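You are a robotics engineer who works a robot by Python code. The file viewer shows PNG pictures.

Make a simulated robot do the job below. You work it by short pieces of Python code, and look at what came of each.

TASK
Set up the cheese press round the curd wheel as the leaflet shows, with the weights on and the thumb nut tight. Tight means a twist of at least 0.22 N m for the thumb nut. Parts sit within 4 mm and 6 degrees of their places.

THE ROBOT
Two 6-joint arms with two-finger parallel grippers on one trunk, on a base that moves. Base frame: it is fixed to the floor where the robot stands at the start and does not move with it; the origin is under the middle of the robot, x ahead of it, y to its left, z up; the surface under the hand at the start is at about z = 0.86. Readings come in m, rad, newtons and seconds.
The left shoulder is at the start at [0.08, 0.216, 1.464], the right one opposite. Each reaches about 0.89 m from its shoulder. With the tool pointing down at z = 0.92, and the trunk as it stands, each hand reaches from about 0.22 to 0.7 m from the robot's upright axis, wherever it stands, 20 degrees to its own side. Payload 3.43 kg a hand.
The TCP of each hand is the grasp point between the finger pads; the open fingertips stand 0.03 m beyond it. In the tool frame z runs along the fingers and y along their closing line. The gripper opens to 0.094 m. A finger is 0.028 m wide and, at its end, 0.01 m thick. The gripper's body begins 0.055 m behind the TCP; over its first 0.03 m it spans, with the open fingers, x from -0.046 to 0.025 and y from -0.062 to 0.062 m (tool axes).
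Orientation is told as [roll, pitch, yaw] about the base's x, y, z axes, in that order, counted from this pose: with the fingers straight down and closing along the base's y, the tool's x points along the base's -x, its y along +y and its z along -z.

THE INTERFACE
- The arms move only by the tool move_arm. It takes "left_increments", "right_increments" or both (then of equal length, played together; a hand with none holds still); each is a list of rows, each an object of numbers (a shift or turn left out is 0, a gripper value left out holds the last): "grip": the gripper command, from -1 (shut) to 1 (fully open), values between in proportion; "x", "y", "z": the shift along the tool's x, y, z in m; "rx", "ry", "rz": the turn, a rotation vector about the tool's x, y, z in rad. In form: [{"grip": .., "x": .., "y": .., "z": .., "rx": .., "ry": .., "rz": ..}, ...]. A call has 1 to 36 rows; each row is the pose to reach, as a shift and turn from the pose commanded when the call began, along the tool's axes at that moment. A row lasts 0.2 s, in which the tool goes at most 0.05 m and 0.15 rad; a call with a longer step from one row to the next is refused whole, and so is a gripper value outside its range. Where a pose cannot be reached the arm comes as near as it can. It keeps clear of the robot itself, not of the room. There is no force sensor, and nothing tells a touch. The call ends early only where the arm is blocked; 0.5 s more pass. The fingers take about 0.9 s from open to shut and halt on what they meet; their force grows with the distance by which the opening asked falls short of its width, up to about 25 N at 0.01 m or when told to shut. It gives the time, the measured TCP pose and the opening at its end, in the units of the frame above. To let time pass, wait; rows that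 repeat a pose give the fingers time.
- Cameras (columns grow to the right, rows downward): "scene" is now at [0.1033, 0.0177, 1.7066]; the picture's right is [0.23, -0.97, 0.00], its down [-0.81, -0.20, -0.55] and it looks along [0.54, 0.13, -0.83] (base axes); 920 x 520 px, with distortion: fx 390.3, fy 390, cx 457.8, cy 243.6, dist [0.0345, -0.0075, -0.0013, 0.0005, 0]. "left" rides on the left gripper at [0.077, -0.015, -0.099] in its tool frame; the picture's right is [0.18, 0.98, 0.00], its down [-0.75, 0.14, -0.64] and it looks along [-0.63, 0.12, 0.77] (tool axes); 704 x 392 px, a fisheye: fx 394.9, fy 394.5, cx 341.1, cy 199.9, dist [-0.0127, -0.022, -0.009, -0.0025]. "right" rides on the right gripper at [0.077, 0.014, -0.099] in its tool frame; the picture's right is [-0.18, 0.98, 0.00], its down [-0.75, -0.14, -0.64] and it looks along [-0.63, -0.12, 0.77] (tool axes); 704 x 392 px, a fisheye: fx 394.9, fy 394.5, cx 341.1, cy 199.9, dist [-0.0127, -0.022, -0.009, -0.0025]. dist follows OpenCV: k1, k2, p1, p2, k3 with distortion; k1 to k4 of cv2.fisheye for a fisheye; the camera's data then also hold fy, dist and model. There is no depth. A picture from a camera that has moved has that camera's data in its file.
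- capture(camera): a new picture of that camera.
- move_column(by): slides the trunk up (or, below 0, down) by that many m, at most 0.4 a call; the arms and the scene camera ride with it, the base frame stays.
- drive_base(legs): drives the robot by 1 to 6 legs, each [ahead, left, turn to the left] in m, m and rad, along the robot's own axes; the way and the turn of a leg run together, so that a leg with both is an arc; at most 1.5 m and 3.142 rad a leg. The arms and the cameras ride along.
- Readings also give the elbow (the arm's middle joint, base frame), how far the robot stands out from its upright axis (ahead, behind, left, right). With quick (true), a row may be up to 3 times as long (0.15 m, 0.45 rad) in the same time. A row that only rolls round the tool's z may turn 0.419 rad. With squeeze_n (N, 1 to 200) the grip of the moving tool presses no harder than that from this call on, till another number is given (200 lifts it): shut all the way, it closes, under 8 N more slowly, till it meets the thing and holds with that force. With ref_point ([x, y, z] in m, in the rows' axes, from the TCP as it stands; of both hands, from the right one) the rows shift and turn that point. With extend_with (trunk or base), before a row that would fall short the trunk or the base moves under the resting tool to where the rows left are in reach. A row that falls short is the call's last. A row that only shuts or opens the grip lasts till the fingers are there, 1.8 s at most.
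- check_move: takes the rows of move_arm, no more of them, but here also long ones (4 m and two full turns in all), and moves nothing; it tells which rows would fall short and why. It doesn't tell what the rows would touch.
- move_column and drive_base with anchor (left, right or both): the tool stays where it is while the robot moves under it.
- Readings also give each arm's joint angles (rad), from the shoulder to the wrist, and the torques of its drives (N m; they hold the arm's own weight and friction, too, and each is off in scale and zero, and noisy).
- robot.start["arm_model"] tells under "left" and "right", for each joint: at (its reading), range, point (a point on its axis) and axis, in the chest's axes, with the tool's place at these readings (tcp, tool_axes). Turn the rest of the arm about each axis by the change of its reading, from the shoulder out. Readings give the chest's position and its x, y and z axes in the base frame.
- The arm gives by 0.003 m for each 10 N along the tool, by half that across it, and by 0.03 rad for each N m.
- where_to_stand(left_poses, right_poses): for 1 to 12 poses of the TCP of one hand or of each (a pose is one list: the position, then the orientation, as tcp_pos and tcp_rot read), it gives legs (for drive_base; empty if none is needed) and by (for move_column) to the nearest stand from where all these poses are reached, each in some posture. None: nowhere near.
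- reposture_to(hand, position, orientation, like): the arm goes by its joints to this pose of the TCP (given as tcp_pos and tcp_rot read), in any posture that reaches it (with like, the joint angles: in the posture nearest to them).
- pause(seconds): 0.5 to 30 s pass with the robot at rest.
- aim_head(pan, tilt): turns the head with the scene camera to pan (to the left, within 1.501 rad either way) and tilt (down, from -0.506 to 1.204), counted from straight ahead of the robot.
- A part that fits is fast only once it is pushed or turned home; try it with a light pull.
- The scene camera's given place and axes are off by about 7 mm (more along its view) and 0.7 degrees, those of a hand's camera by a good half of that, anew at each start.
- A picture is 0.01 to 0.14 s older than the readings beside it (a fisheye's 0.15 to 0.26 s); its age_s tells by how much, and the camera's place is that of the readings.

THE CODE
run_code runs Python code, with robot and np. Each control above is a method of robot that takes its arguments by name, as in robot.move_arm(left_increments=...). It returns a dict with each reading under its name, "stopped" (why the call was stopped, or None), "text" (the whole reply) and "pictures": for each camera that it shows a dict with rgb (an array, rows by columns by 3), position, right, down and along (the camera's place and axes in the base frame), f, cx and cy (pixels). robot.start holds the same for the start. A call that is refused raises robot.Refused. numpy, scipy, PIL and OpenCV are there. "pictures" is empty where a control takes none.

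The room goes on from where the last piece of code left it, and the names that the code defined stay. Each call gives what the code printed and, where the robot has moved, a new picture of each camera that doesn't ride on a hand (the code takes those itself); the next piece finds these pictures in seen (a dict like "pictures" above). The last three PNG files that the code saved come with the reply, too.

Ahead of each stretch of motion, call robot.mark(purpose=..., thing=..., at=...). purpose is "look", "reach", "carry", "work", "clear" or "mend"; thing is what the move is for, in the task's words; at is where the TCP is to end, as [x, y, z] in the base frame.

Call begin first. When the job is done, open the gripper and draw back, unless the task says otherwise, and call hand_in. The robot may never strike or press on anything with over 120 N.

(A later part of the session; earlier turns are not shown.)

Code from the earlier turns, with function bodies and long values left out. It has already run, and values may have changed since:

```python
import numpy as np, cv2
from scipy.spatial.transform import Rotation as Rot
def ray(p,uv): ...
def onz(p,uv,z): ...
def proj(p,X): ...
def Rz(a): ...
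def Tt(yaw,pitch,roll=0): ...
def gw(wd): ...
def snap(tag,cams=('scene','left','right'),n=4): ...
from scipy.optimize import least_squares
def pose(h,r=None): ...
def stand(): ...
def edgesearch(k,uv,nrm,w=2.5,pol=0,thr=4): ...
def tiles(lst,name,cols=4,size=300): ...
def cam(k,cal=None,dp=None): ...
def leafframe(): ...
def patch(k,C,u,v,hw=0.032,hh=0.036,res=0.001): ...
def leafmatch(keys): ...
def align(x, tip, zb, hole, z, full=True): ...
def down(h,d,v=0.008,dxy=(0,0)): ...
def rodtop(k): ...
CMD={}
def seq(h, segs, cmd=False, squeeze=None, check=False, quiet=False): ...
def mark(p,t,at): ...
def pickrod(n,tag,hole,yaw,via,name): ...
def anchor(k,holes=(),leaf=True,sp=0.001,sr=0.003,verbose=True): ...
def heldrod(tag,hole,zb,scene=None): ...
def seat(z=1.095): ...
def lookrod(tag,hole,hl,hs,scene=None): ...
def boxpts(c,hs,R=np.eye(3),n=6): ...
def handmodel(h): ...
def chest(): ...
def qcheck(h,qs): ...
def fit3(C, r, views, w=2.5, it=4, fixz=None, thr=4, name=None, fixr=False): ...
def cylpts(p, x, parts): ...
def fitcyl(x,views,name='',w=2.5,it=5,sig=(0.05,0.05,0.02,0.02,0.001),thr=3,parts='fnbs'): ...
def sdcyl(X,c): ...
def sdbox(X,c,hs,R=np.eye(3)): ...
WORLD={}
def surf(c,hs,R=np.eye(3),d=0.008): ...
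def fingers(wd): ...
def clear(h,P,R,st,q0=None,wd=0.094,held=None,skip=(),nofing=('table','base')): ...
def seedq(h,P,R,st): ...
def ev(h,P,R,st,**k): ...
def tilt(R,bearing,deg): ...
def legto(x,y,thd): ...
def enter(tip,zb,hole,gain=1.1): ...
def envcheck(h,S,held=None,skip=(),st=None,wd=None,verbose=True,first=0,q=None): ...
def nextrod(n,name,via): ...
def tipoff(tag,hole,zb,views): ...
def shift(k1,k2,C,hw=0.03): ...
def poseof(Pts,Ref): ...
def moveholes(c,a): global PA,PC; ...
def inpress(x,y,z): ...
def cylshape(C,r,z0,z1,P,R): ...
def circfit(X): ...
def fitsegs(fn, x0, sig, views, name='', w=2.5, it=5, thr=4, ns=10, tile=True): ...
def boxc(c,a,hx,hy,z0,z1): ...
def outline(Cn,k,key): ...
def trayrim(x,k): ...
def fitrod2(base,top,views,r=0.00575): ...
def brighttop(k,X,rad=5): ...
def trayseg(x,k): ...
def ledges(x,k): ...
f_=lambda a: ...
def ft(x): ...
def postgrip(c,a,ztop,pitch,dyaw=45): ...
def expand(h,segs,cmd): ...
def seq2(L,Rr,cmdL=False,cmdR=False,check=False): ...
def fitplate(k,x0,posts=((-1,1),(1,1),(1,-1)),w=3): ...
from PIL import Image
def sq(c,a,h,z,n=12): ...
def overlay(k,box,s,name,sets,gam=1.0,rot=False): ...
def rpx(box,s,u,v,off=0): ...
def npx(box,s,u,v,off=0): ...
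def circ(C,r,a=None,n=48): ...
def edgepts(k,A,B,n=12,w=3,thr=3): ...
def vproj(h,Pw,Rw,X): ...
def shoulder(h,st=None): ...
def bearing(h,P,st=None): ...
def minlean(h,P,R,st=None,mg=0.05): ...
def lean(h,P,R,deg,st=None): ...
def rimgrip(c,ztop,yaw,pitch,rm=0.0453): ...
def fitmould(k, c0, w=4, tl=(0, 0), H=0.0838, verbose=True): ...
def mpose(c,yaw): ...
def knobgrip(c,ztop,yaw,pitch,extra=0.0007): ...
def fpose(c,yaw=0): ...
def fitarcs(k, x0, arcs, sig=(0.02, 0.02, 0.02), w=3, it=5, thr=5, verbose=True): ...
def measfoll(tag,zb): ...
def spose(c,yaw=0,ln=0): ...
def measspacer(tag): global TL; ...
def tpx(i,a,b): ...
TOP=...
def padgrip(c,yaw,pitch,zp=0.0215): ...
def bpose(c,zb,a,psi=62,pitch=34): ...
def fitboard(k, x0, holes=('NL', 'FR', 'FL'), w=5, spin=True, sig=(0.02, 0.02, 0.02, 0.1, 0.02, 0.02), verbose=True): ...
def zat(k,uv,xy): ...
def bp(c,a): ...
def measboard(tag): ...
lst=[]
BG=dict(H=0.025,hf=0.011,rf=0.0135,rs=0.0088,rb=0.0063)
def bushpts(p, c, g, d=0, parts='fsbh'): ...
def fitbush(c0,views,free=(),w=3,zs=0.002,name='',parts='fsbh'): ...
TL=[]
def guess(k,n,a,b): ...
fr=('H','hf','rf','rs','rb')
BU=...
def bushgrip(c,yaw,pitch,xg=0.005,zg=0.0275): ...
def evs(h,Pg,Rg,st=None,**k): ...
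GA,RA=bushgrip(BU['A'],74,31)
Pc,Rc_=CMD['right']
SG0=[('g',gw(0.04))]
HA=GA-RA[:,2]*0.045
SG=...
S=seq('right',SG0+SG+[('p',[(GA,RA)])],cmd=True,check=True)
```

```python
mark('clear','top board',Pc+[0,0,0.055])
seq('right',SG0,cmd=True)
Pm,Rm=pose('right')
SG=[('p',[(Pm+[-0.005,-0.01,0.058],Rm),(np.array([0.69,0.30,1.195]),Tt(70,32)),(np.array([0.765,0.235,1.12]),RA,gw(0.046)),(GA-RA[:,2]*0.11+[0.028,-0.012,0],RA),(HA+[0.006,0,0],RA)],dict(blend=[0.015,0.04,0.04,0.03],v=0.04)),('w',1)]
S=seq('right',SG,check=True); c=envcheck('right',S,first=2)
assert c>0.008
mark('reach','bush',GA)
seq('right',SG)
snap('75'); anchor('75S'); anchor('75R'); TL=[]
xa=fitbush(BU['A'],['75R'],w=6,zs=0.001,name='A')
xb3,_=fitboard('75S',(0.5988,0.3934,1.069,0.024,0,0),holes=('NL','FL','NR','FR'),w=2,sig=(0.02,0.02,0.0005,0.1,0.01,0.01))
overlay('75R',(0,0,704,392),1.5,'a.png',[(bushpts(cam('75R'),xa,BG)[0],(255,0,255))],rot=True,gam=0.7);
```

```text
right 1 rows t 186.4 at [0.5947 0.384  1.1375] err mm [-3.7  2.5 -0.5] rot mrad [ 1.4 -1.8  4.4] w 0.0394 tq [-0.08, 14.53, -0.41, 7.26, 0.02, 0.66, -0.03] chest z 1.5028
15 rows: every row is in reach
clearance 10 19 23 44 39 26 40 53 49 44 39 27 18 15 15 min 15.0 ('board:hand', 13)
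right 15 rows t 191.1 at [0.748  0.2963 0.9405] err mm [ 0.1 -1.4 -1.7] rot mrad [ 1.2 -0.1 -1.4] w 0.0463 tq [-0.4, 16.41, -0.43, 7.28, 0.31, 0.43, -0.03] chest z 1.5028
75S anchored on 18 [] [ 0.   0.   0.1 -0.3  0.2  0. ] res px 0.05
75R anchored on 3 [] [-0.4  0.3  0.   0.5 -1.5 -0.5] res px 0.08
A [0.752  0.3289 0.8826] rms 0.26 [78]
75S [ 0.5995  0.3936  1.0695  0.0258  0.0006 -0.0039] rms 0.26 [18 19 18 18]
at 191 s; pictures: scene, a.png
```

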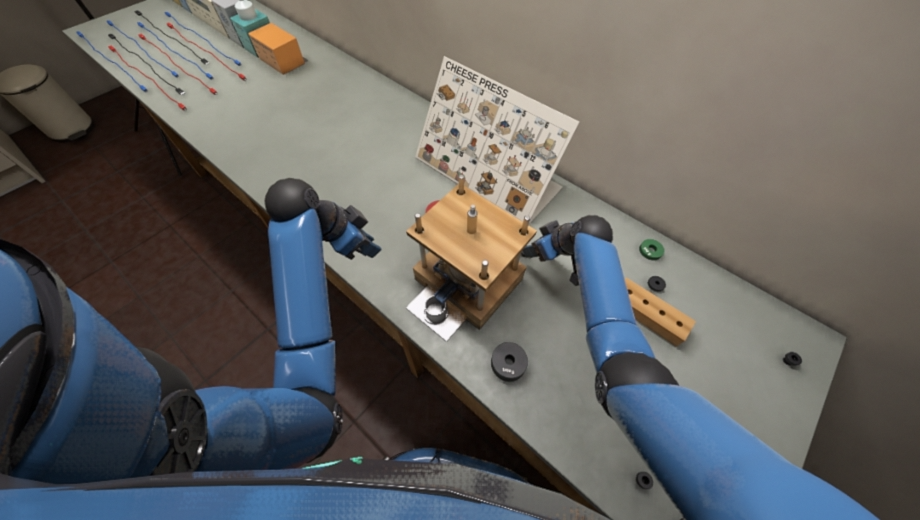

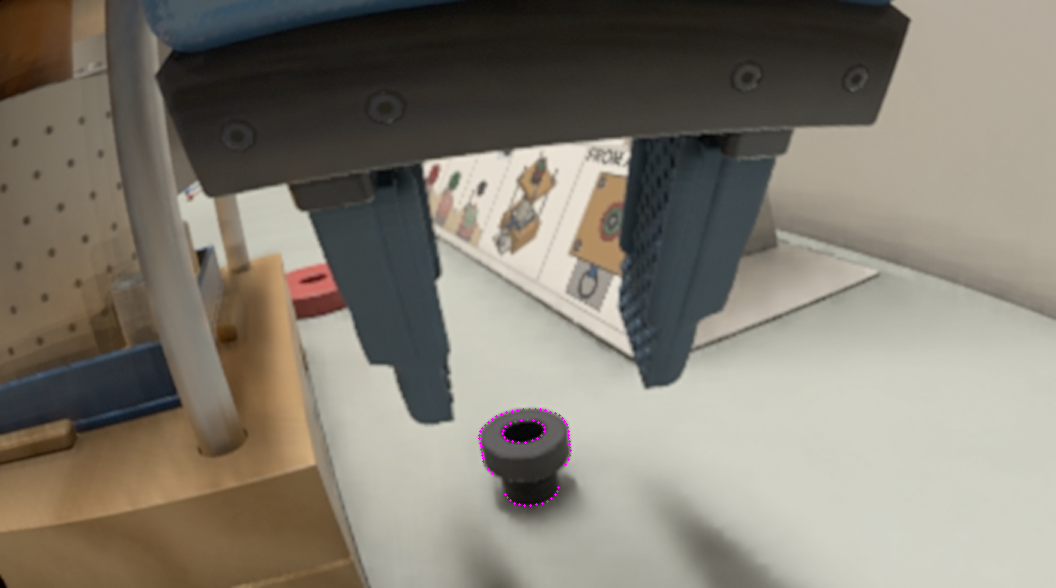

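```python
overlay('75R',(480,80,704,350),4,'b.png',[],rot=True,gam=0.8)
GA,RA=bushgrip(xa[:3],74,31)
seq('right',[('p',[(GA-RA[:,2]*0.018,RA,gw(0.044)),(GA,RA,gw(0.04))],dict(v=0.018,blend=0.008)),('w',1)])
def seebush(tag,c0,name='a.png',parts='fsbh'):
    global TL
    snap(tag,('right',)); TL=[]; k=tag+'R'
    x=fitbush(c0,[k],w=6,zs=0.003,name='bush',parts=parts); P_,R_=pose('right'); print('flange centre in tool',np.round(R_.T@(x[:3]-[0,0,0.0045]-P_)*1000,1))
    overlay(k,(250,40,450,190),5,name,[(bushpts(cam(k),x,BG)[0],(255,0,255))],rot=True,gam=0.6); return x
xa=seebush('76',xa)
```

```text
right 5 rows t 192.3 at [0.7497 0.3184 0.9025] err mm [ 0.3 -1.  -1.8] rot mrad [-3.7 -4.  -1.6] w 0.0404 tq [-0.18, 18.63, -0.45, 6.72, 0.32, 0.4, -0.04] chest z 1.5028
bush [0.7514 0.3293 0.8807] rms 0.42 [75]
flange centre in tool [ 4.   1.5 28.2]
at 192 s; pictures: scene, b.png, a.png
```

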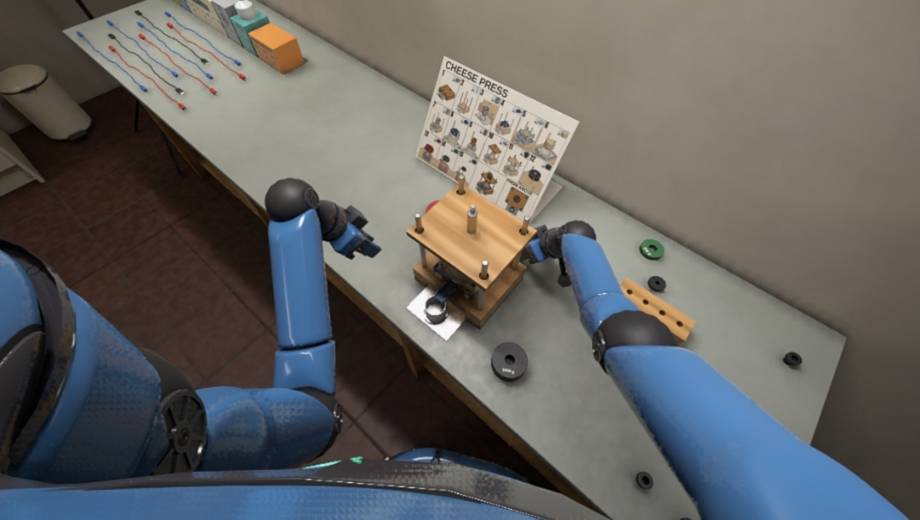

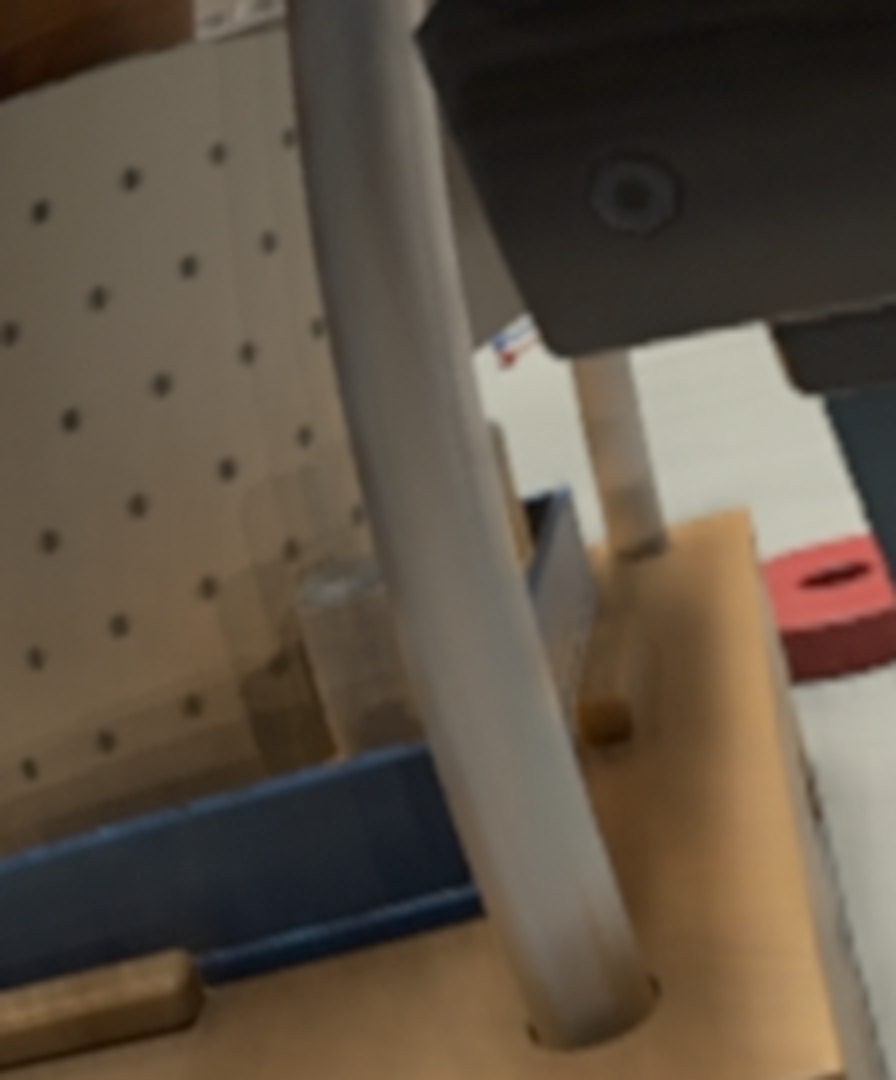

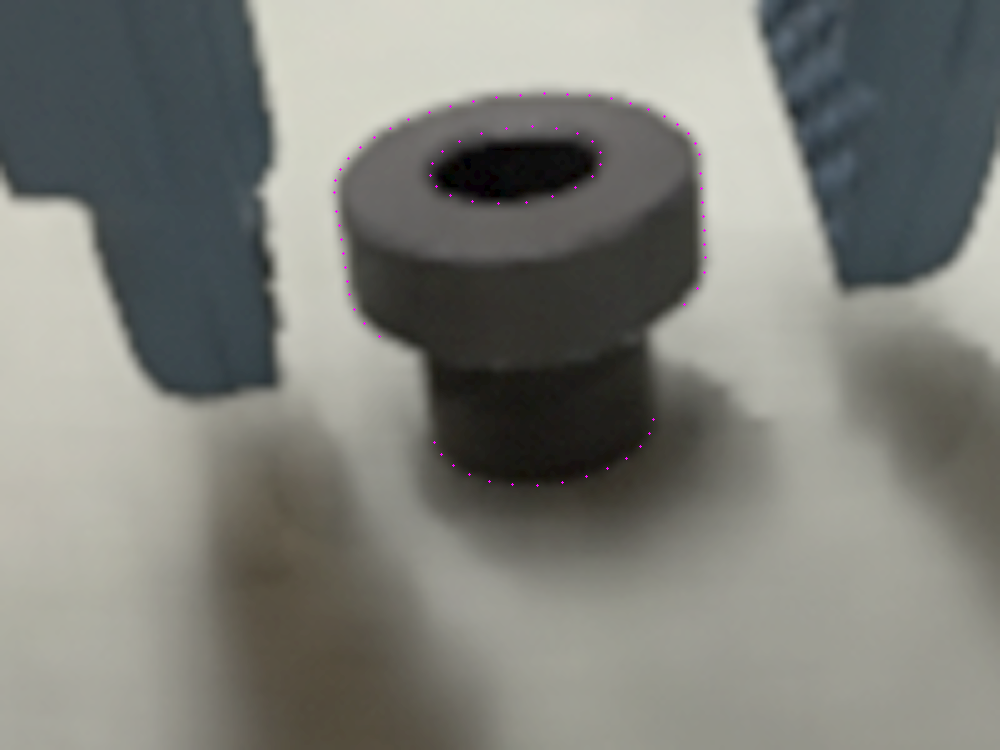

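```python
Pc,Rc_=CMD['right']
seq('right',[('p',[(Pc+Rc_@[-0.0005,0.0013,0.0008],Rc_,gw(0.034))]),('g',-1),('w',1)],cmd=True,squeeze=12)
xa=seebush('77',xa,parts='fbh')
P_,R_=pose('right'); relb=xa[:3]-P_; WORLD.pop('bushA',None)
held=cylshape(xa[:3],0.0136,xa[2]-0.023,xa[2],P_,R_)
def upose(c,yaw,yaw0): Rr=Rz(np.radians(yaw-yaw0)); return (np.array(c,float)-Rr@relb,Rr@R_)
FLt=TOP['FL']
SG=[('p',[upose(xa[:3]+[0.002,-0.004,0.02],74,74),upose((0.765,0.25,0.985),74,74),upose((0.765,0.25,1.12),70,74),upose((0.735,0.37,1.175),50,74),upose(np.r_[FLt[:2],1.165],40,74),upose(np.r_[FLt[:2],1.118+0.023+0.009],40,74)],dict(blend=[0.01,0.04,0.05,0.04,0.008],v=0.04)),('w',1)]
S=seq('right',SG,check=True); envcheck('right',S,held=held,wd=0.027,first=1)
```

```text
right 3 rows t 193.7 at [0.7483 0.3198 0.9035] err mm [-0.  -0.7 -0.3] rot mrad [-2.3 -2.3  0. ] w 0.0277 tq [0.01, 17.73, -0.28, 6.62, 0.23, 0.32, -0.01] chest z 1.5028
bush [0.7502 0.3281 0.884 ] rms 0.38 [50]
flange centre in tool [ 5.   0.5 25. ]
16 rows: every row is in reach
clearance 22 19 32 44 56 58 63 57 53 66 80 59 30 23 10 10 min 10.4 ('rFL:fing/held', 14)
at 194 s; pictures: scene, a.png
```

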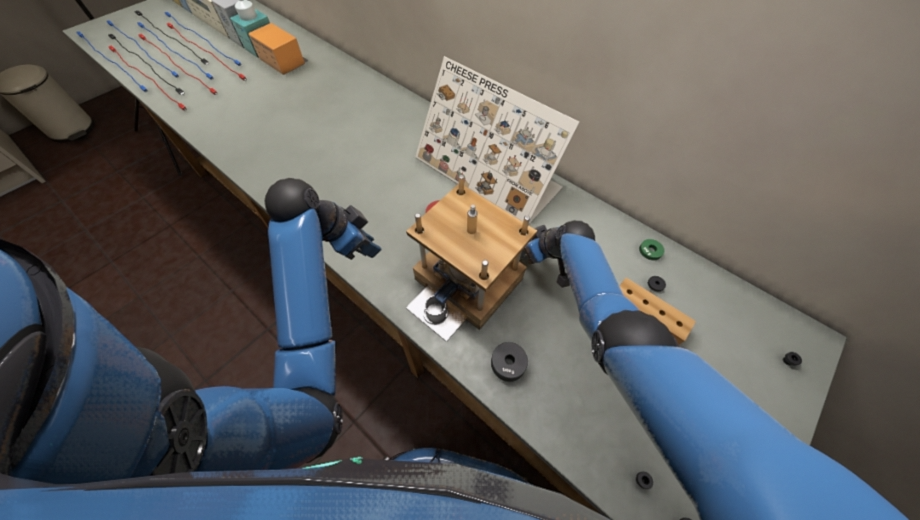

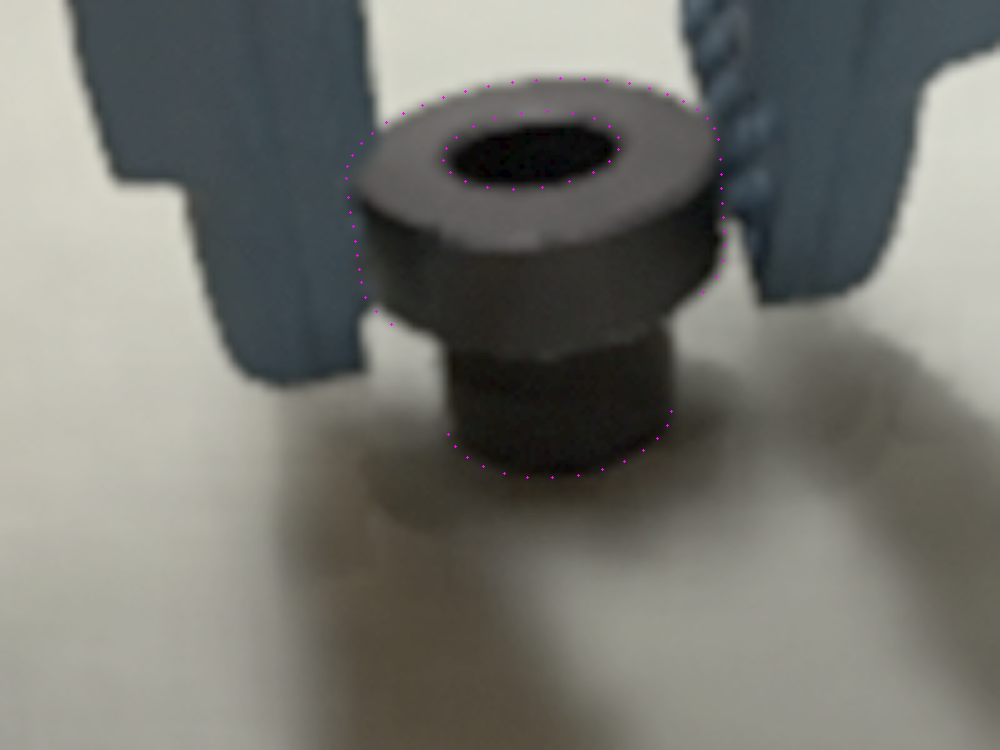

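```python
BG.update(H=0.0235,hf=0.0092,rf=0.0139,rs=0.009,rb=0.0065)
TL=[]; xa=fitbush(xa,['77R'],w=3,zs=0.003,name='bush',parts='fbh'); relb=xa[:3]-P_; print(np.round(R_.T@(relb-[0,0,0.0045])*1000,1))
YF=106
SG=[('p',[upose(xa[:3]+[0.002,-0.004,0.02],74,74),upose((0.765,0.25,0.985),74,74),upose((0.765,0.25,1.12),76,74),upose((0.735,0.37,1.175),92,74),upose(np.r_[FLt[:2],1.165],YF,74),upose(np.r_[FLt[:2],1.118+0.0235+0.009],YF,74)],dict(blend=[0.01,0.04,0.05,0.04,0.008],v=0.04)),('w',1)]
S=seq('right',SG,check=True); c=envcheck('right',S,held=held,wd=0.027,first=1)
assert c>0.008
mark('carry','bush',upose(np.r_[FLt[:2],1.078],YF,74)[0])
seq('right',SG)
snap('78'); anchor('78S'); anchor('78R')
P2,R2=pose('right'); cb=P2+R2@R_.T@relb; print(cb)
def two(tag,n,cb,name='a.png'):
    u=proj(cam(tag+'S'),TOP[n]+[0,0,0.005]); u=np.round(u).astype(int)
    m=[(circ(TOP[n],0.00475,n=16),(0,255,0)),(circ(cb-[0,0,BG['H']],BG['rs'],n=20),(255,0,255)),(circ(cb,BG['rf'],n=24),(255,0,255))]
    a=overlay(tag+'R',(280,10,420,190),5,None,m,rot=True,gam=0.7); b=overlay(tag+'S',(u[0]-20,u[1]-25,u[0]+20,u[1]+20),20,None,m,gam=0.8)
    Image.fromarray(np.hstack([a,b])).save(name)
two('78','FL',cb)
```

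```text
bush [0.7513 0.3308 0.8827] rms 0.4 [50]
[ 3.3  0.2 27.6]
16 rows: every row is in reach
clearance 22 19 31 46 56 58 64 63 53 61 77 64 33 24 11 11 min 10.6 ('rFL:fing/held', 14)
right 16 rows t 197.3 at [0.6712 0.4678 1.1715] err mm [ 2.1 -1.2  0.1] rot mrad [-2.8  1.9 -3.9] w 0.0273 tq [-0.03, 21.58, -0.19, 7.47, 0.44, 0.33, 0.03] chest z 1.5028
78S anchored on 9 [] [ 0.1  0.   0.  -0.2  0.5 -0.3] res px 0.21
78R anchored on 7 [] [-0.1 -0.3  0.4  1.   0.7 -0.7] res px 0.06
[0.6679 0.4786 1.1505]
at 197 s; pictures: scene, a.png
```

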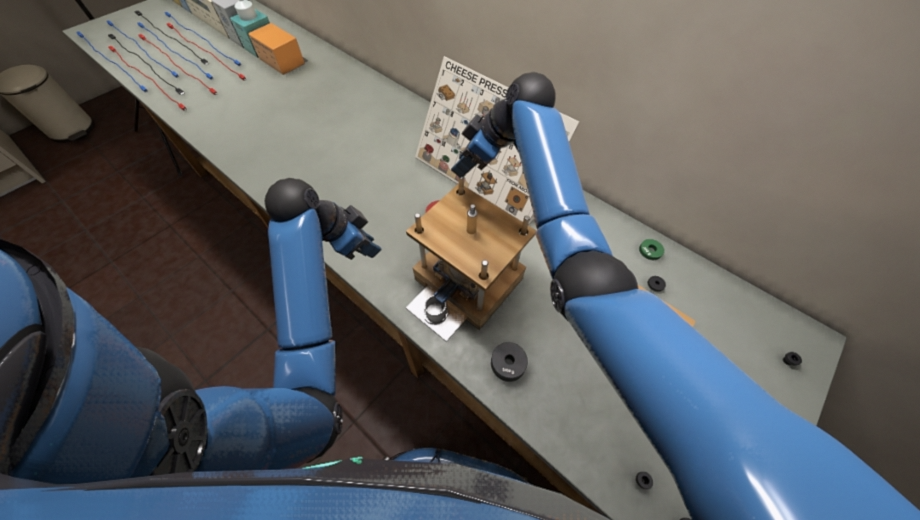

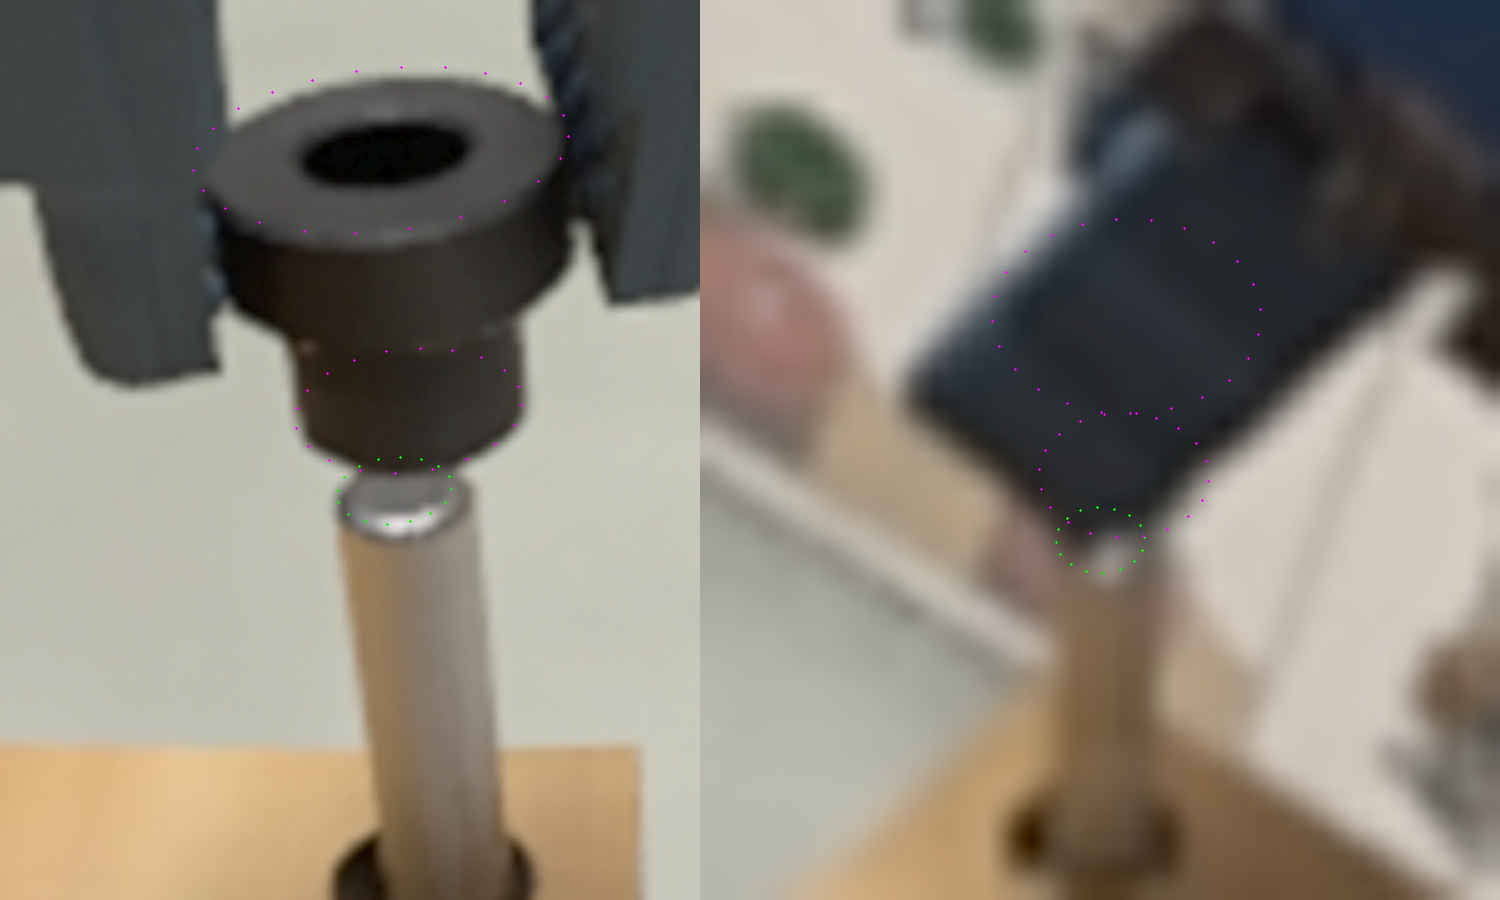

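```python
pts_=np.array([np.r_[TOP[n][:2],z] for n in TOP for z in (1.075,1.145)]+[[0.599,0.3935,1.165],[0.599,0.3935,1.08]])
res=[]
for y in (0.53,0.55,0.57):
 for z in (1.10,1.12,1.14,1.16,1.18):
  for pitch in (24,30,36,42,46):
    for yaw in (-12,-6,0,6,12):
        Pw=np.array([0.43,y,z]); Rw=Tt(yaw,pitch); U,cp=vproj('left',Pw,Rw,pts_)
        m=min((248-U[:,0]).min(),(U[:,0]-10).min(),(U[:,1]-10).min(),(np.where(U[:,0]<70,380,232+(U[:,0]-110)*0.1)-U[:,1]).min())
        if m>0: res.append((np.linalg.norm(Pw-[0.4285,0.5314,1.083])+0.25*np.linalg.norm(Rot.from_matrix(Rw@Tt(-12,24).T).as_rotvec()),y,z,pitch,yaw,m,cp))
res.sort(key=lambda a:a[0])
for r_ in res[:8]: print(np.round(r_[:6],3),np.round(r_[6],3),evs('left',np.array([0.43,r_[1],r_[2]]),Tt(r_[4],r_[3]),wd=0.02))
```

```text
[ 0.141  0.57   1.18  30.    -6.     1.503] [0.312 0.568 1.228] !0.00/104(J2 0.26,y27,J4 2.09)
[ 0.163  0.57   1.18  36.    -6.     0.096] [0.307 0.568 1.215] 0.07/104(J2 0.22,y29,J4 2.10)
at 197 s; pictures: none, as the robot has not moved
```

```python
print(list(TOP))
for Pw,yaw,pitch in (((0.43,0.55,1.14),-4,40),((0.43,0.56,1.14),-6,42),((0.42,0.56,1.15),-6,38),((0.42,0.57,1.13),-8,45),((0.41,0.56,1.14),-6,42)):
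    U,cp=vproj('left',np.array(Pw),Tt(yaw,pitch),pts_); print(Pw,yaw,pitch,np.round(cp,3),np.round(U).astype(int).tolist(),evs('left',np.array(Pw),Tt(yaw,pitch),wd=0.02))
```

```text
['FL', 'FR', 'NL', 'NR']
(0.43, 0.55, 1.14) -4 40 [0.305 0.544 1.167] [[255, 162], [243, 235], [104, 145], [90, 210], [223, 104], [201, 215], [33, 96], [9, 182], [124, 236], [145, 135]] 0.25/80(J2 0.08,y28,J4 2.11)
(0.43, 0.56, 1.14) -6 42 [0.304 0.559 1.162] [[255, 154], [243, 226], [108, 139], [95, 202], [215, 98], [193, 208], [34, 94], [12, 178], [125, 228], [145, 129]] 0.26/86(J2 0.10,y30,J4 2.07)
(0.42, 0.56, 1.15) -6 38 [0.296 0.559 1.181] [[255, 165], [244, 235], [112, 150], [98, 212], [221, 105], [199, 207], [43, 100], [20, 180], [129, 233], [150, 138]] 0.17/96(J2 0.12,y30,J4 2.10)
(0.42, 0.57, 1.13) -8 45 [0.293 0.573 1.146] [[256, 153], [245, 224], [115, 138], [103, 200], [210, 109], [190, 215], [39, 103], [22, 184], [131, 229], [148, 133]] 0.28/92(J2 0.09,y34,J4 2.02)
(0.41, 0.56, 1.14) -6 42 [0.284 0.559 1.162] [[258, 159], [247, 228], [116, 144], [104, 205], [223, 110], [203, 212], [46, 102], [26, 183], [135, 230], [154, 136]] 0.23/99(J2 0.07,y33,J4 2.10)
at 197 s; pictures: none, as the robot has not moved
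```

```python
PL=np.array([0.415,0.562,1.14]); RL=Tt(-4,42)
mark('look','bushes on the rods',PL)
seq('left',[('p',[(PL,RL)]),('w',1)])
snap('79',('left','right')); anchor('79L'); anchor('79R')
P2,R2=pose('right'); cb=P2+R2@R_.T@relb
overlay('79L',(0,60,330,300),4,'a.png',[(circ(TOP[n],0.00575,n=12),(0,255,0)) for n in TOP]+[(circ(cb-[0,0,BG['H']],BG['rs'],n=20),(255,0,255))],rot=True,gam=0.7);
```

```text
left 6 rows t 198.7 at [0.413  0.5628 1.1404] err mm [-2.   0.8  0.4] rot mrad [-0.3 -3.3  1.6] w 0.02 tq [-0.05, 9.03, 0.2, 7.22, 0.54, 0.62, 0.03] chest z 1.5028
79L anchored on 6 [] [ 0.  -0.5  0.7  2.7 -1.  -0.4] res px 0.23
79R anchored on 7 [] [-0.1 -0.3  0.   0.5 -0.  -0.7] res px 0.06
at 199 s; pictures: scene, a.png
```

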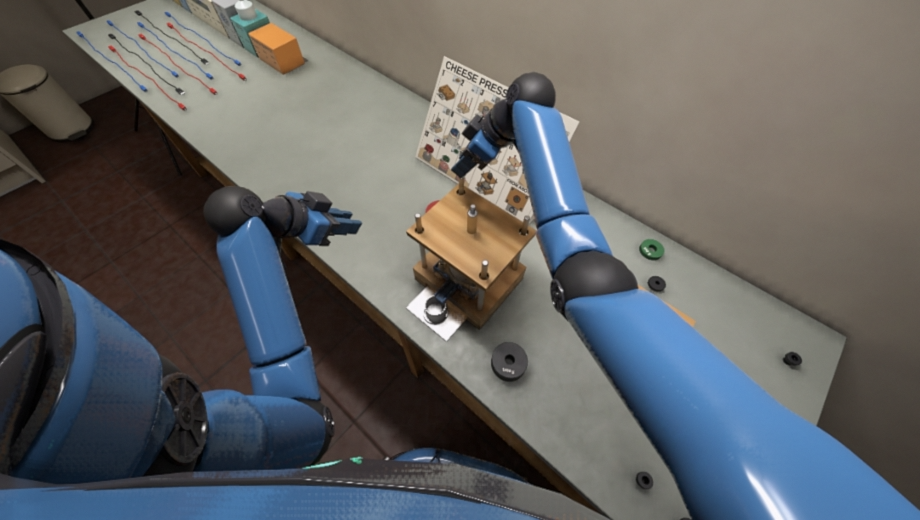

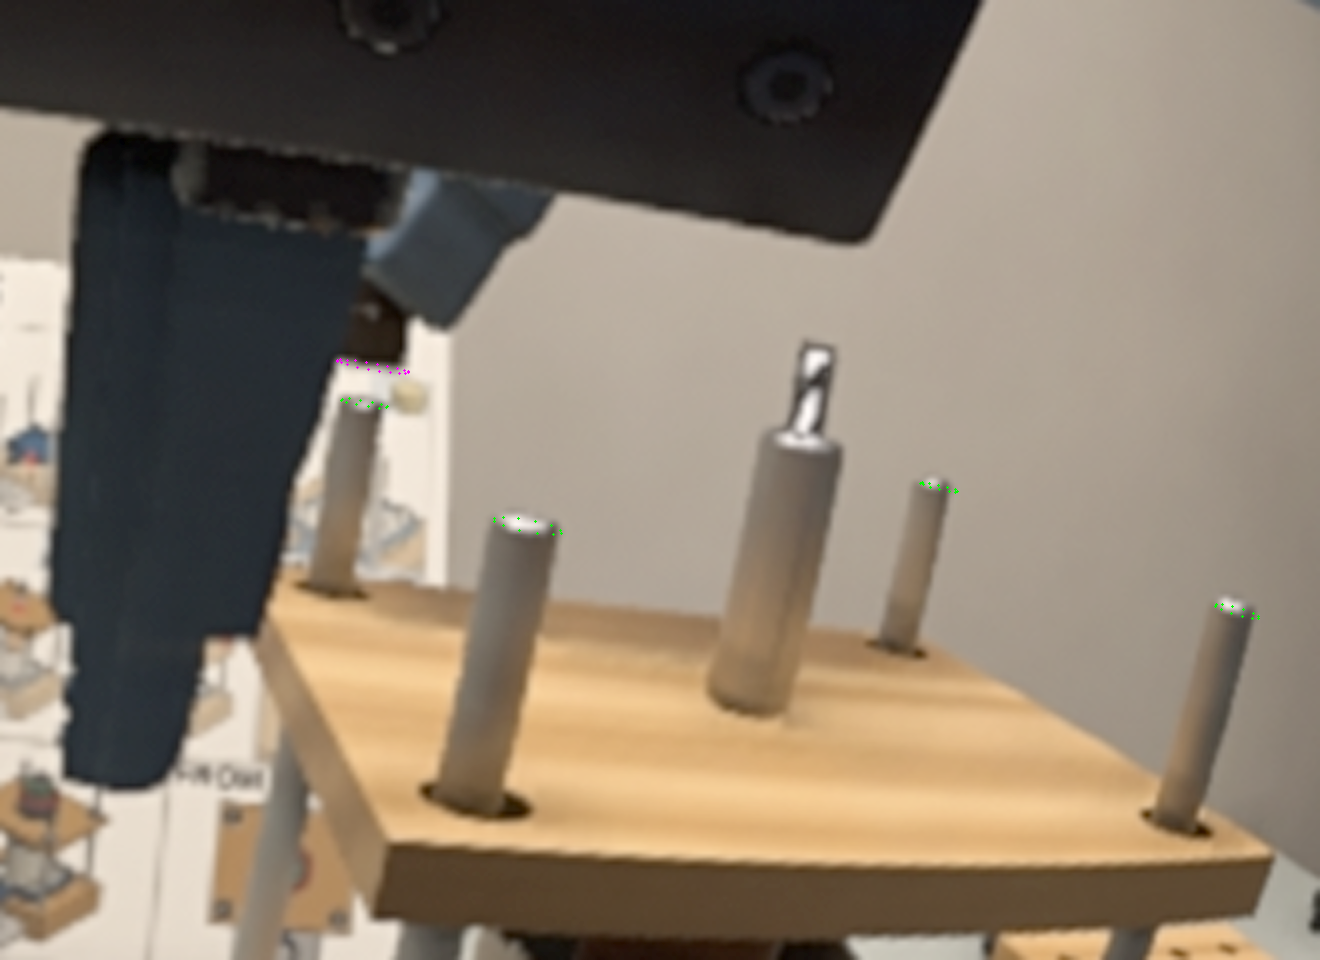

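```python
def sil(k,xy,r,z0,z1,w=3,n=8,sides=(-1,1),thr=5):
    # lateral places (along s, from xy) of a vertical cylinder's two silhouette edges
    p=cam(k); X=np.c_[np.tile(xy[:2],(n,1)),np.linspace(z0,z1,n)]; v=np.array(xy[:2])-p['position'][:2]; dh=np.linalg.norm(v); v/=dh; s=np.array([-v[1],v[0],0]); out={}
    for sg in sides:
        uv=proj(p,X+sg*r*s); tg=proj(p,X+sg*r*s+[0,0,0.0005])-uv; nn=np.c_[tg[:,1],-tg[:,0]]; nn/=np.linalg.norm(nn,axis=1,keepdims=True)
        off,ok,st=edgesearch(k,uv,nn,w,0,thr); d=ray(p,uv+nn*off[:,None]); lat=(d@s)/(d[:,:2]@v)*dh
        out[sg]=np.median(lat[ok]) if ok.sum()>1 else np.nan
    return s[:2],out
def align(tag,n,cb,lsides=(-1,1),rsides=(-1,1),zrod=1.1185,show=True):
    zb=cb[2]-BG['H']; A=[];b=[]
    for k,sd in ((tag+'R',rsides),(tag+'L',lsides)):
        s,o1=sil(k,cb,BG['rs'],zb+0.0015,zb+0.007,sides=sd,w=3); s2,o2=sil(k,TOP[n],0.00575,zrod-0.016,zrod-0.003,w=3)
        lb=(o1[-1]+o1[1])/2 if len(sd)==2 else o1[sd[0]]-sd[0]*(BG['rs']-(0.00575-(o2[1]-o2[-1])/2))
        lr=(o2[-1]+o2[1])/2; dd=(cb[:2]-TOP[n][:2])@s+lb-lr
        print(k,'dir',np.round(s,2),'bush',{a:round(v*1000,2) for a,v in o1.items()},'rod',{a:round(v*1000,2) for a,v in o2.items()},'bush-rod',round(dd*1000,2)); A.append(s); b.append(dd)
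    d=np.linalg.solve(np.array(A),np.array(b)); print('bush - rod mm',np.round(d*1000,2),' model',np.round((cb[:2]-TOP[n][:2])*1000,1))
    if show:
        u=np.round(proj(cam(tag+'L'),np.r_[TOP[n][:2],cb[2]-0.03])).astype(int); u=np.maximum(u,[25,45])
        a=overlay(tag+'R',(280,10,420,190),5,None,[],rot=True,gam=0.7); b=overlay(tag+'L',(u[0]-25,u[1]-45,u[0]+25,u[1]+45),10,None,[],gam=0.7,rot=True)
        Image.fromarray(np.hstack([a,b])).save('a.png')
    return d
d=align('79','FL',cb,lsides=(-1,))
```

```text
79R dir [-0.99 -0.16] bush {-1: np.float64(-9.61), 1: np.float64(8.75)} rod {-1: np.float64(-6.62), 1: np.float64(5.01)} bush-rod -1.33
79L dir [0.2  0.98] bush {-1: np.float64(-7.83)} rod {-1: np.float64(-5.03), 1: np.float64(6.86)} bush-rod -0.16
bush - rod mm [ 1.43 -0.46]  model [ 1.9 -1. ]
at 199 s; pictures: a.png
```

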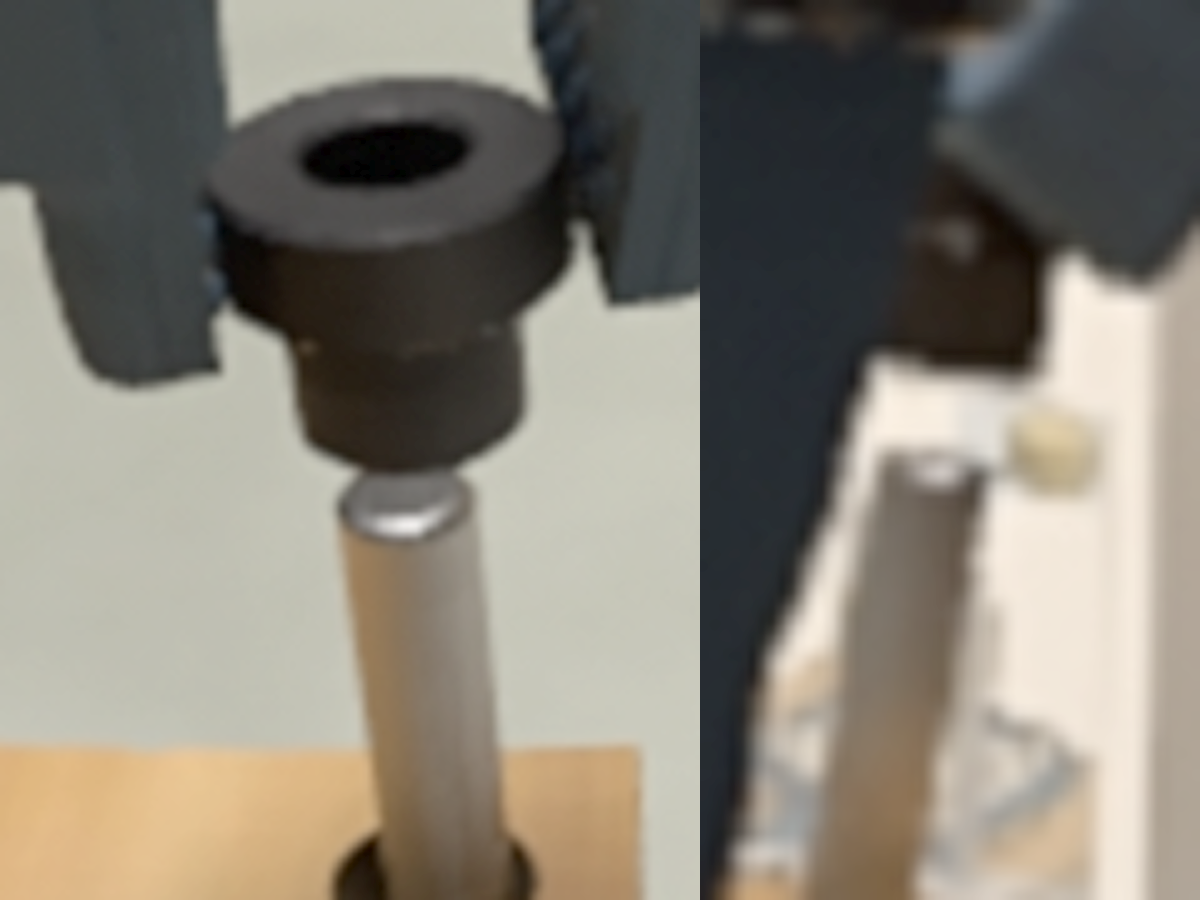

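```python
BG['rs']=0.00915
Pc,Rc_=CMD['right']
mark('carry','bush',upose(np.r_[FLt[:2],1.078],YF,74)[0])
seq('right',[('p',[(Pc+[-d[0],-d[1],-0.006],Rc_)],dict(v=0.004)),('w',1)],cmd=True)
def now(tag):
    snap(tag,('left','right')); anchor(tag+'L',verbose=False); anchor(tag+'R',verbose=False)
    P2,R2=pose('right'); return P2+R2@R_.T@relb
cb=now('80'); d=align('80','FL',cb,lsides=(-1,))
```

```text
right 4 rows t 199.7 at [0.6678 0.4694 1.1649] err mm [ 0.2 -0.1 -0.5] rot mrad [-2.2  2.9 -5.1] w 0.0273 tq [0.42, 21.65, -0.47, 7.52, 0.47, 0.41, -0.06] chest z 1.5028
80R dir [-0.99 -0.17] bush {-1: np.float64(-10.06), 1: np.float64(8.31)} rod {-1: np.float64(-6.4), 1: np.float64(5.24)} bush-rod 0.9
80L dir [0.2  0.98] bush {-1: np.float64(-7.05)} rod {-1: np.float64(-4.43), 1: np.float64(7.27)} bush-rod 0.81
bush - rod mm [-1.09  1.05]  model [-1.3  0.3]
at 200 s; pictures: scene, a.png
```

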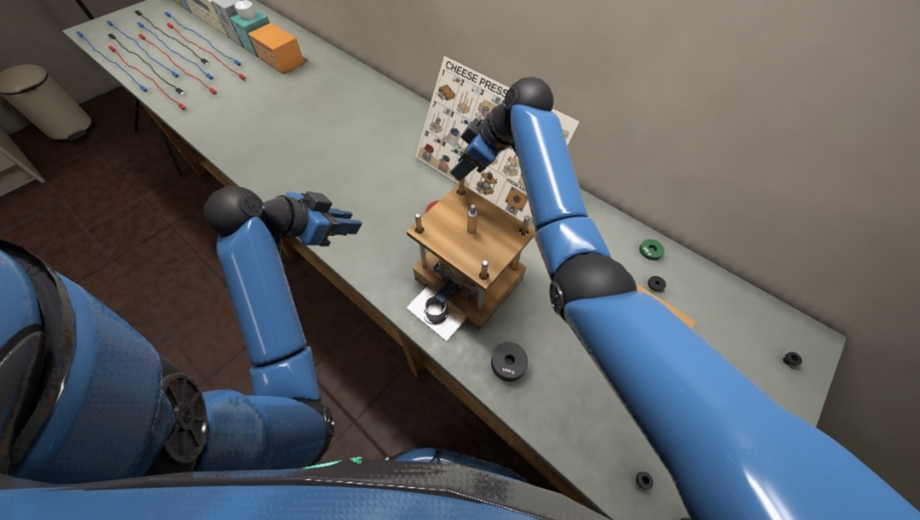

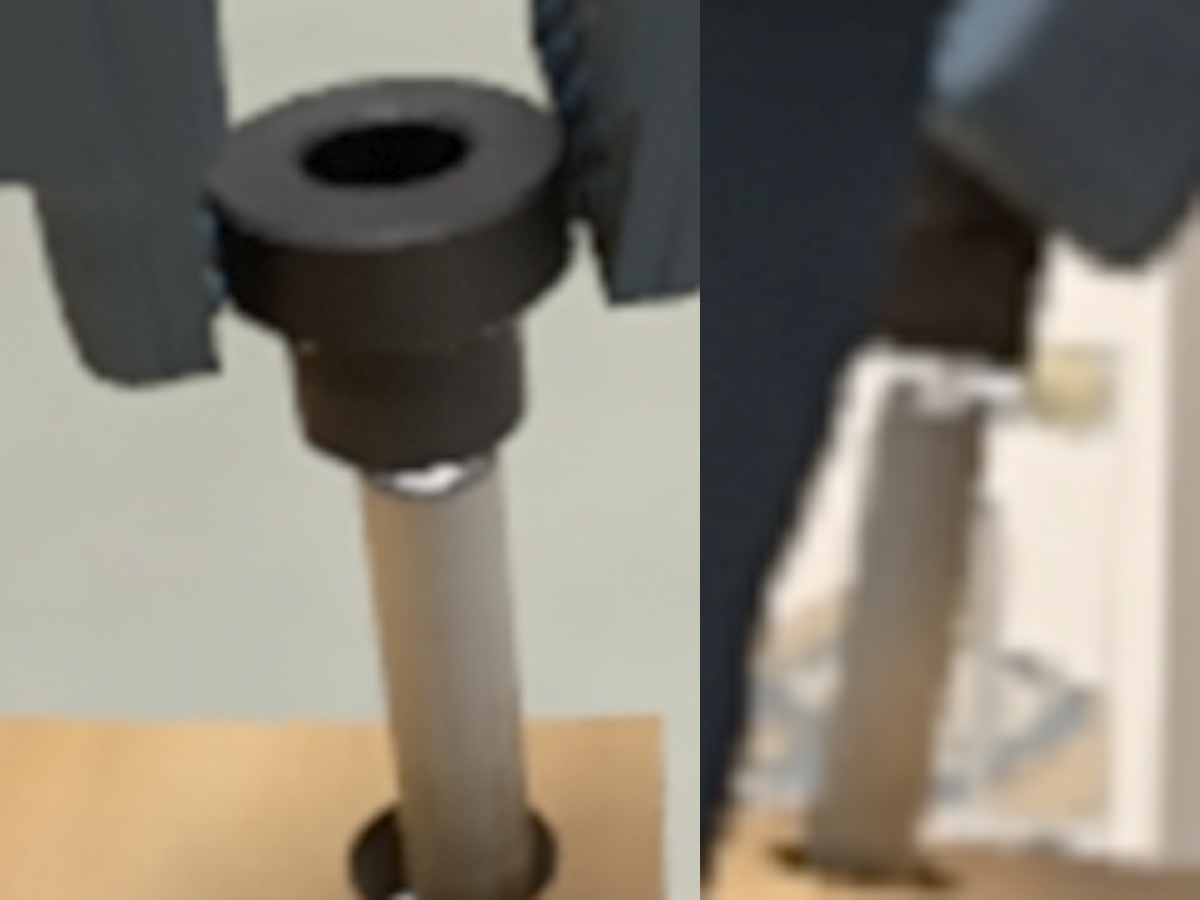

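```python
Pc,Rc_=CMD['right']
seq('right',[('p',[(Pc+[0.0009,-0.0008,-0.001],Rc_),(Pc+[0.0009,-0.0008,-0.007],Rc_)],dict(v=0.003,blend=0.0005)),('w',1)],cmd=True)
cb=now('81'); print(cb); d=align('81','FL',cb,lsides=(-1,),zrod=1.110)
```

```text
right 5 rows t 201.0 at [0.6687 0.4677 1.1577] err mm [ 0.1 -1.  -0.7] rot mrad [-3.7  3.6 -4.2] w 0.0273 tq [-0.33, 22.31, -0.3, 7.23, 0.43, 0.36, 0.01] chest z 1.5028
[0.6654 0.4785 1.1368]
81R dir [-0.99 -0.17] bush {-1: np.float64(-10.14), 1: np.float64(8.27)} rod {-1: np.float64(-6.39), 1: np.float64(5.33)} bush-rod 0.27
81L dir [0.21 0.98] bush {-1: np.float64(-6.68)} rod {-1: np.float64(-4.89), 1: np.float64(7.23)} bush-rod 0.12
bush - rod mm [-0.3   0.18]  model [-0.4 -1.4]
at 201 s; pictures: scene, a.png
```

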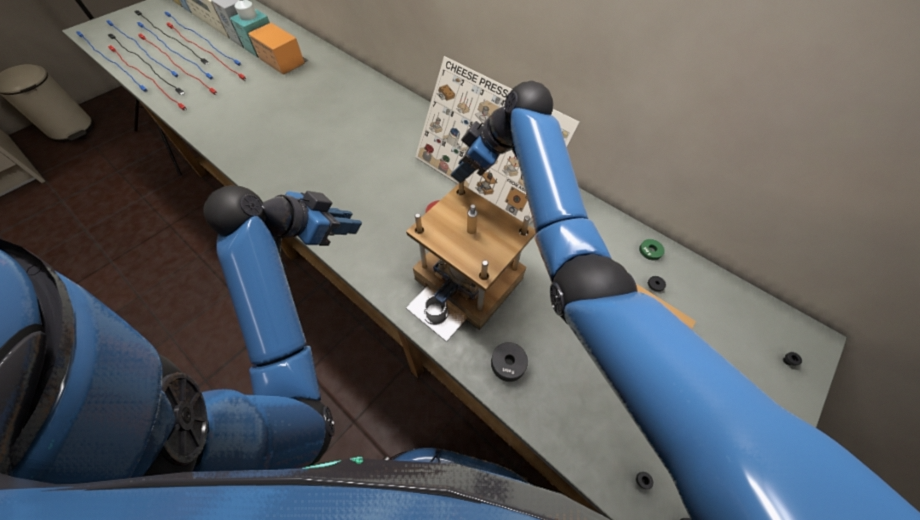

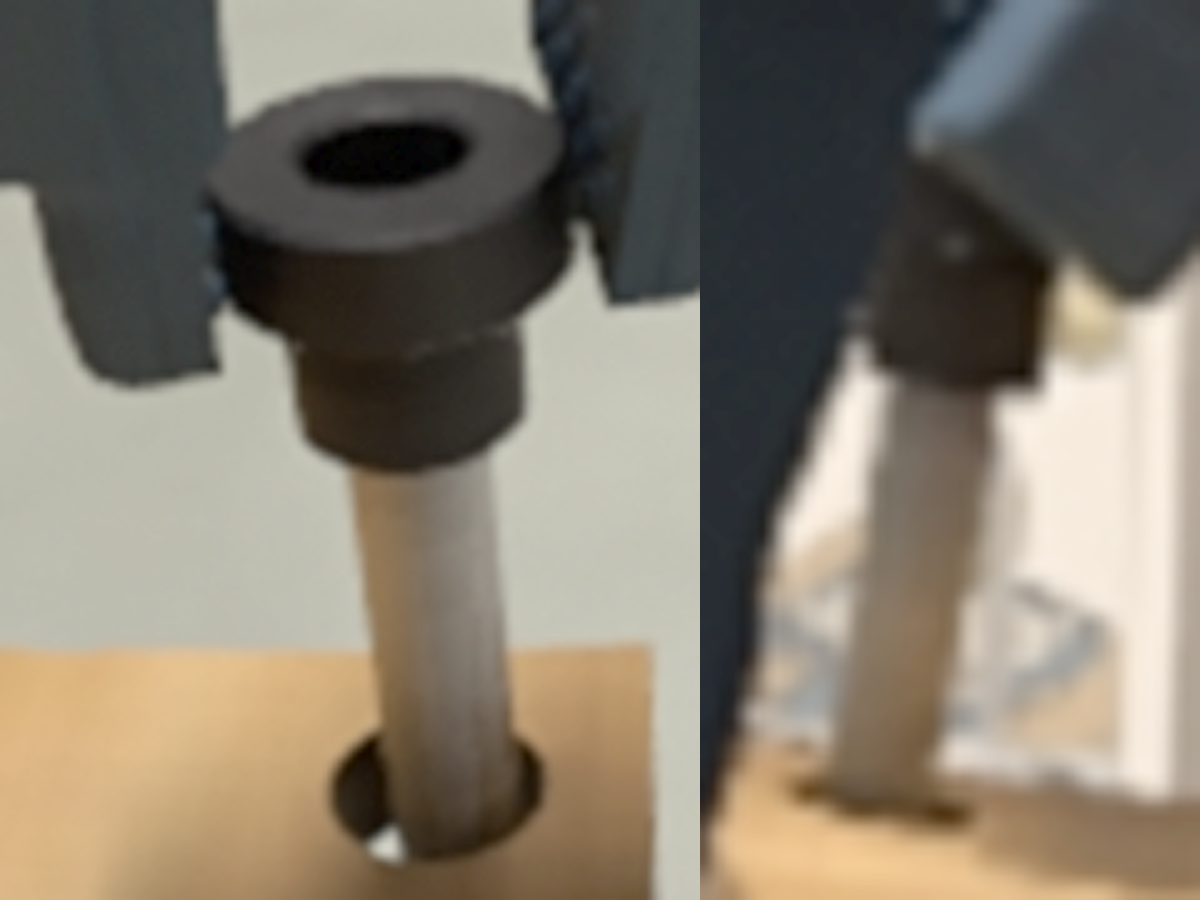

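```python
ZH=1.069
def holemeas(tag,n,cb,rh=0.0098,show=True,lsides=(-1,1),h0=None):
    A=[];b=[];ims=[]; zb=cb[2]-BG['H']; h0=np.r_[TOP[n][:2],ZH] if h0 is None else h0
    for k,sd in ((tag+'R',(-1,1)),(tag+'L',lsides)):
        p=cam(k); a0=np.degrees(np.arctan2(*(p['position'][:2]-h0[:2])[::-1]))
        an=a0+np.r_[np.linspace(55,125,12),np.linspace(-125,-55,12)]
        if k[-1]=='R': an=np.r_[an,a0+np.linspace(-45,45,10)]
        xh=fitarcs(k,h0,[(rh,0,an,1)],sig=(0.004,0.004,0.0002),w=3,thr=6,verbose=False)
        s,o1=sil(k,cb,BG['rs'],zb+0.0015,zb+0.007,sides=sd); s2,o2=sil(k,TOP[n],0.00575,ZH+0.0015,min(ZH+0.008,max(zb-0.002,ZH+0.002)))
        lb=(o1[-1]+o1[1])/2 if len(sd)==2 else o1[sd[0]]-sd[0]*BG['rs']
        rod=TOP[n][:2]@s+(o2[-1]+o2[1])/2; bush=cb[:2]@s+lb; hole=xh[:2]@s
        print(k,'hole',np.round(xh,4),'dir',np.round(s,2),'bush-hole',round((bush-hole)*1000,2),'rod-hole',round((rod-hole)*1000,2)); A.append(s); b.append([bush-hole,rod-hole])
        u=np.round(proj(p,xh+[0,0,0.008])).astype(int); hw=50 if k[-1]=='R' else 25; u=np.maximum(u,[hw,hw])
        ims.append(overlay(k,(u[0]-hw,u[1]-hw,u[0]+hw,u[1]+hw),350//hw,None,[(circ(xh,rh,n=24),(255,0,255))],rot=True,gam=0.7))
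    d=np.linalg.solve(np.array(A),np.array(b)); print('bush - hole mm',np.round(d[:,0]*1000,2),'rod - hole',np.round(d[:,1]*1000,2))
    Image.fromarray(np.hstack(ims)).save('a.png'); return d[:,0]
dh=holemeas('81','FL',cb,lsides=(-1,))
```

```text
81R hole [0.665  0.4782 1.071 ] dir [-0.99 -0.17] bush-hole -1.29 rod-hole -1.63
81L hole [0.6725 0.4791 1.0691] dir [0.21 0.98] bush-hole 0.4 rod-hole 0.32
bush - hole mm [1.28 0.14] rod - hole [ 1.66 -0.02]
at 201 s; pictures: a.png
```

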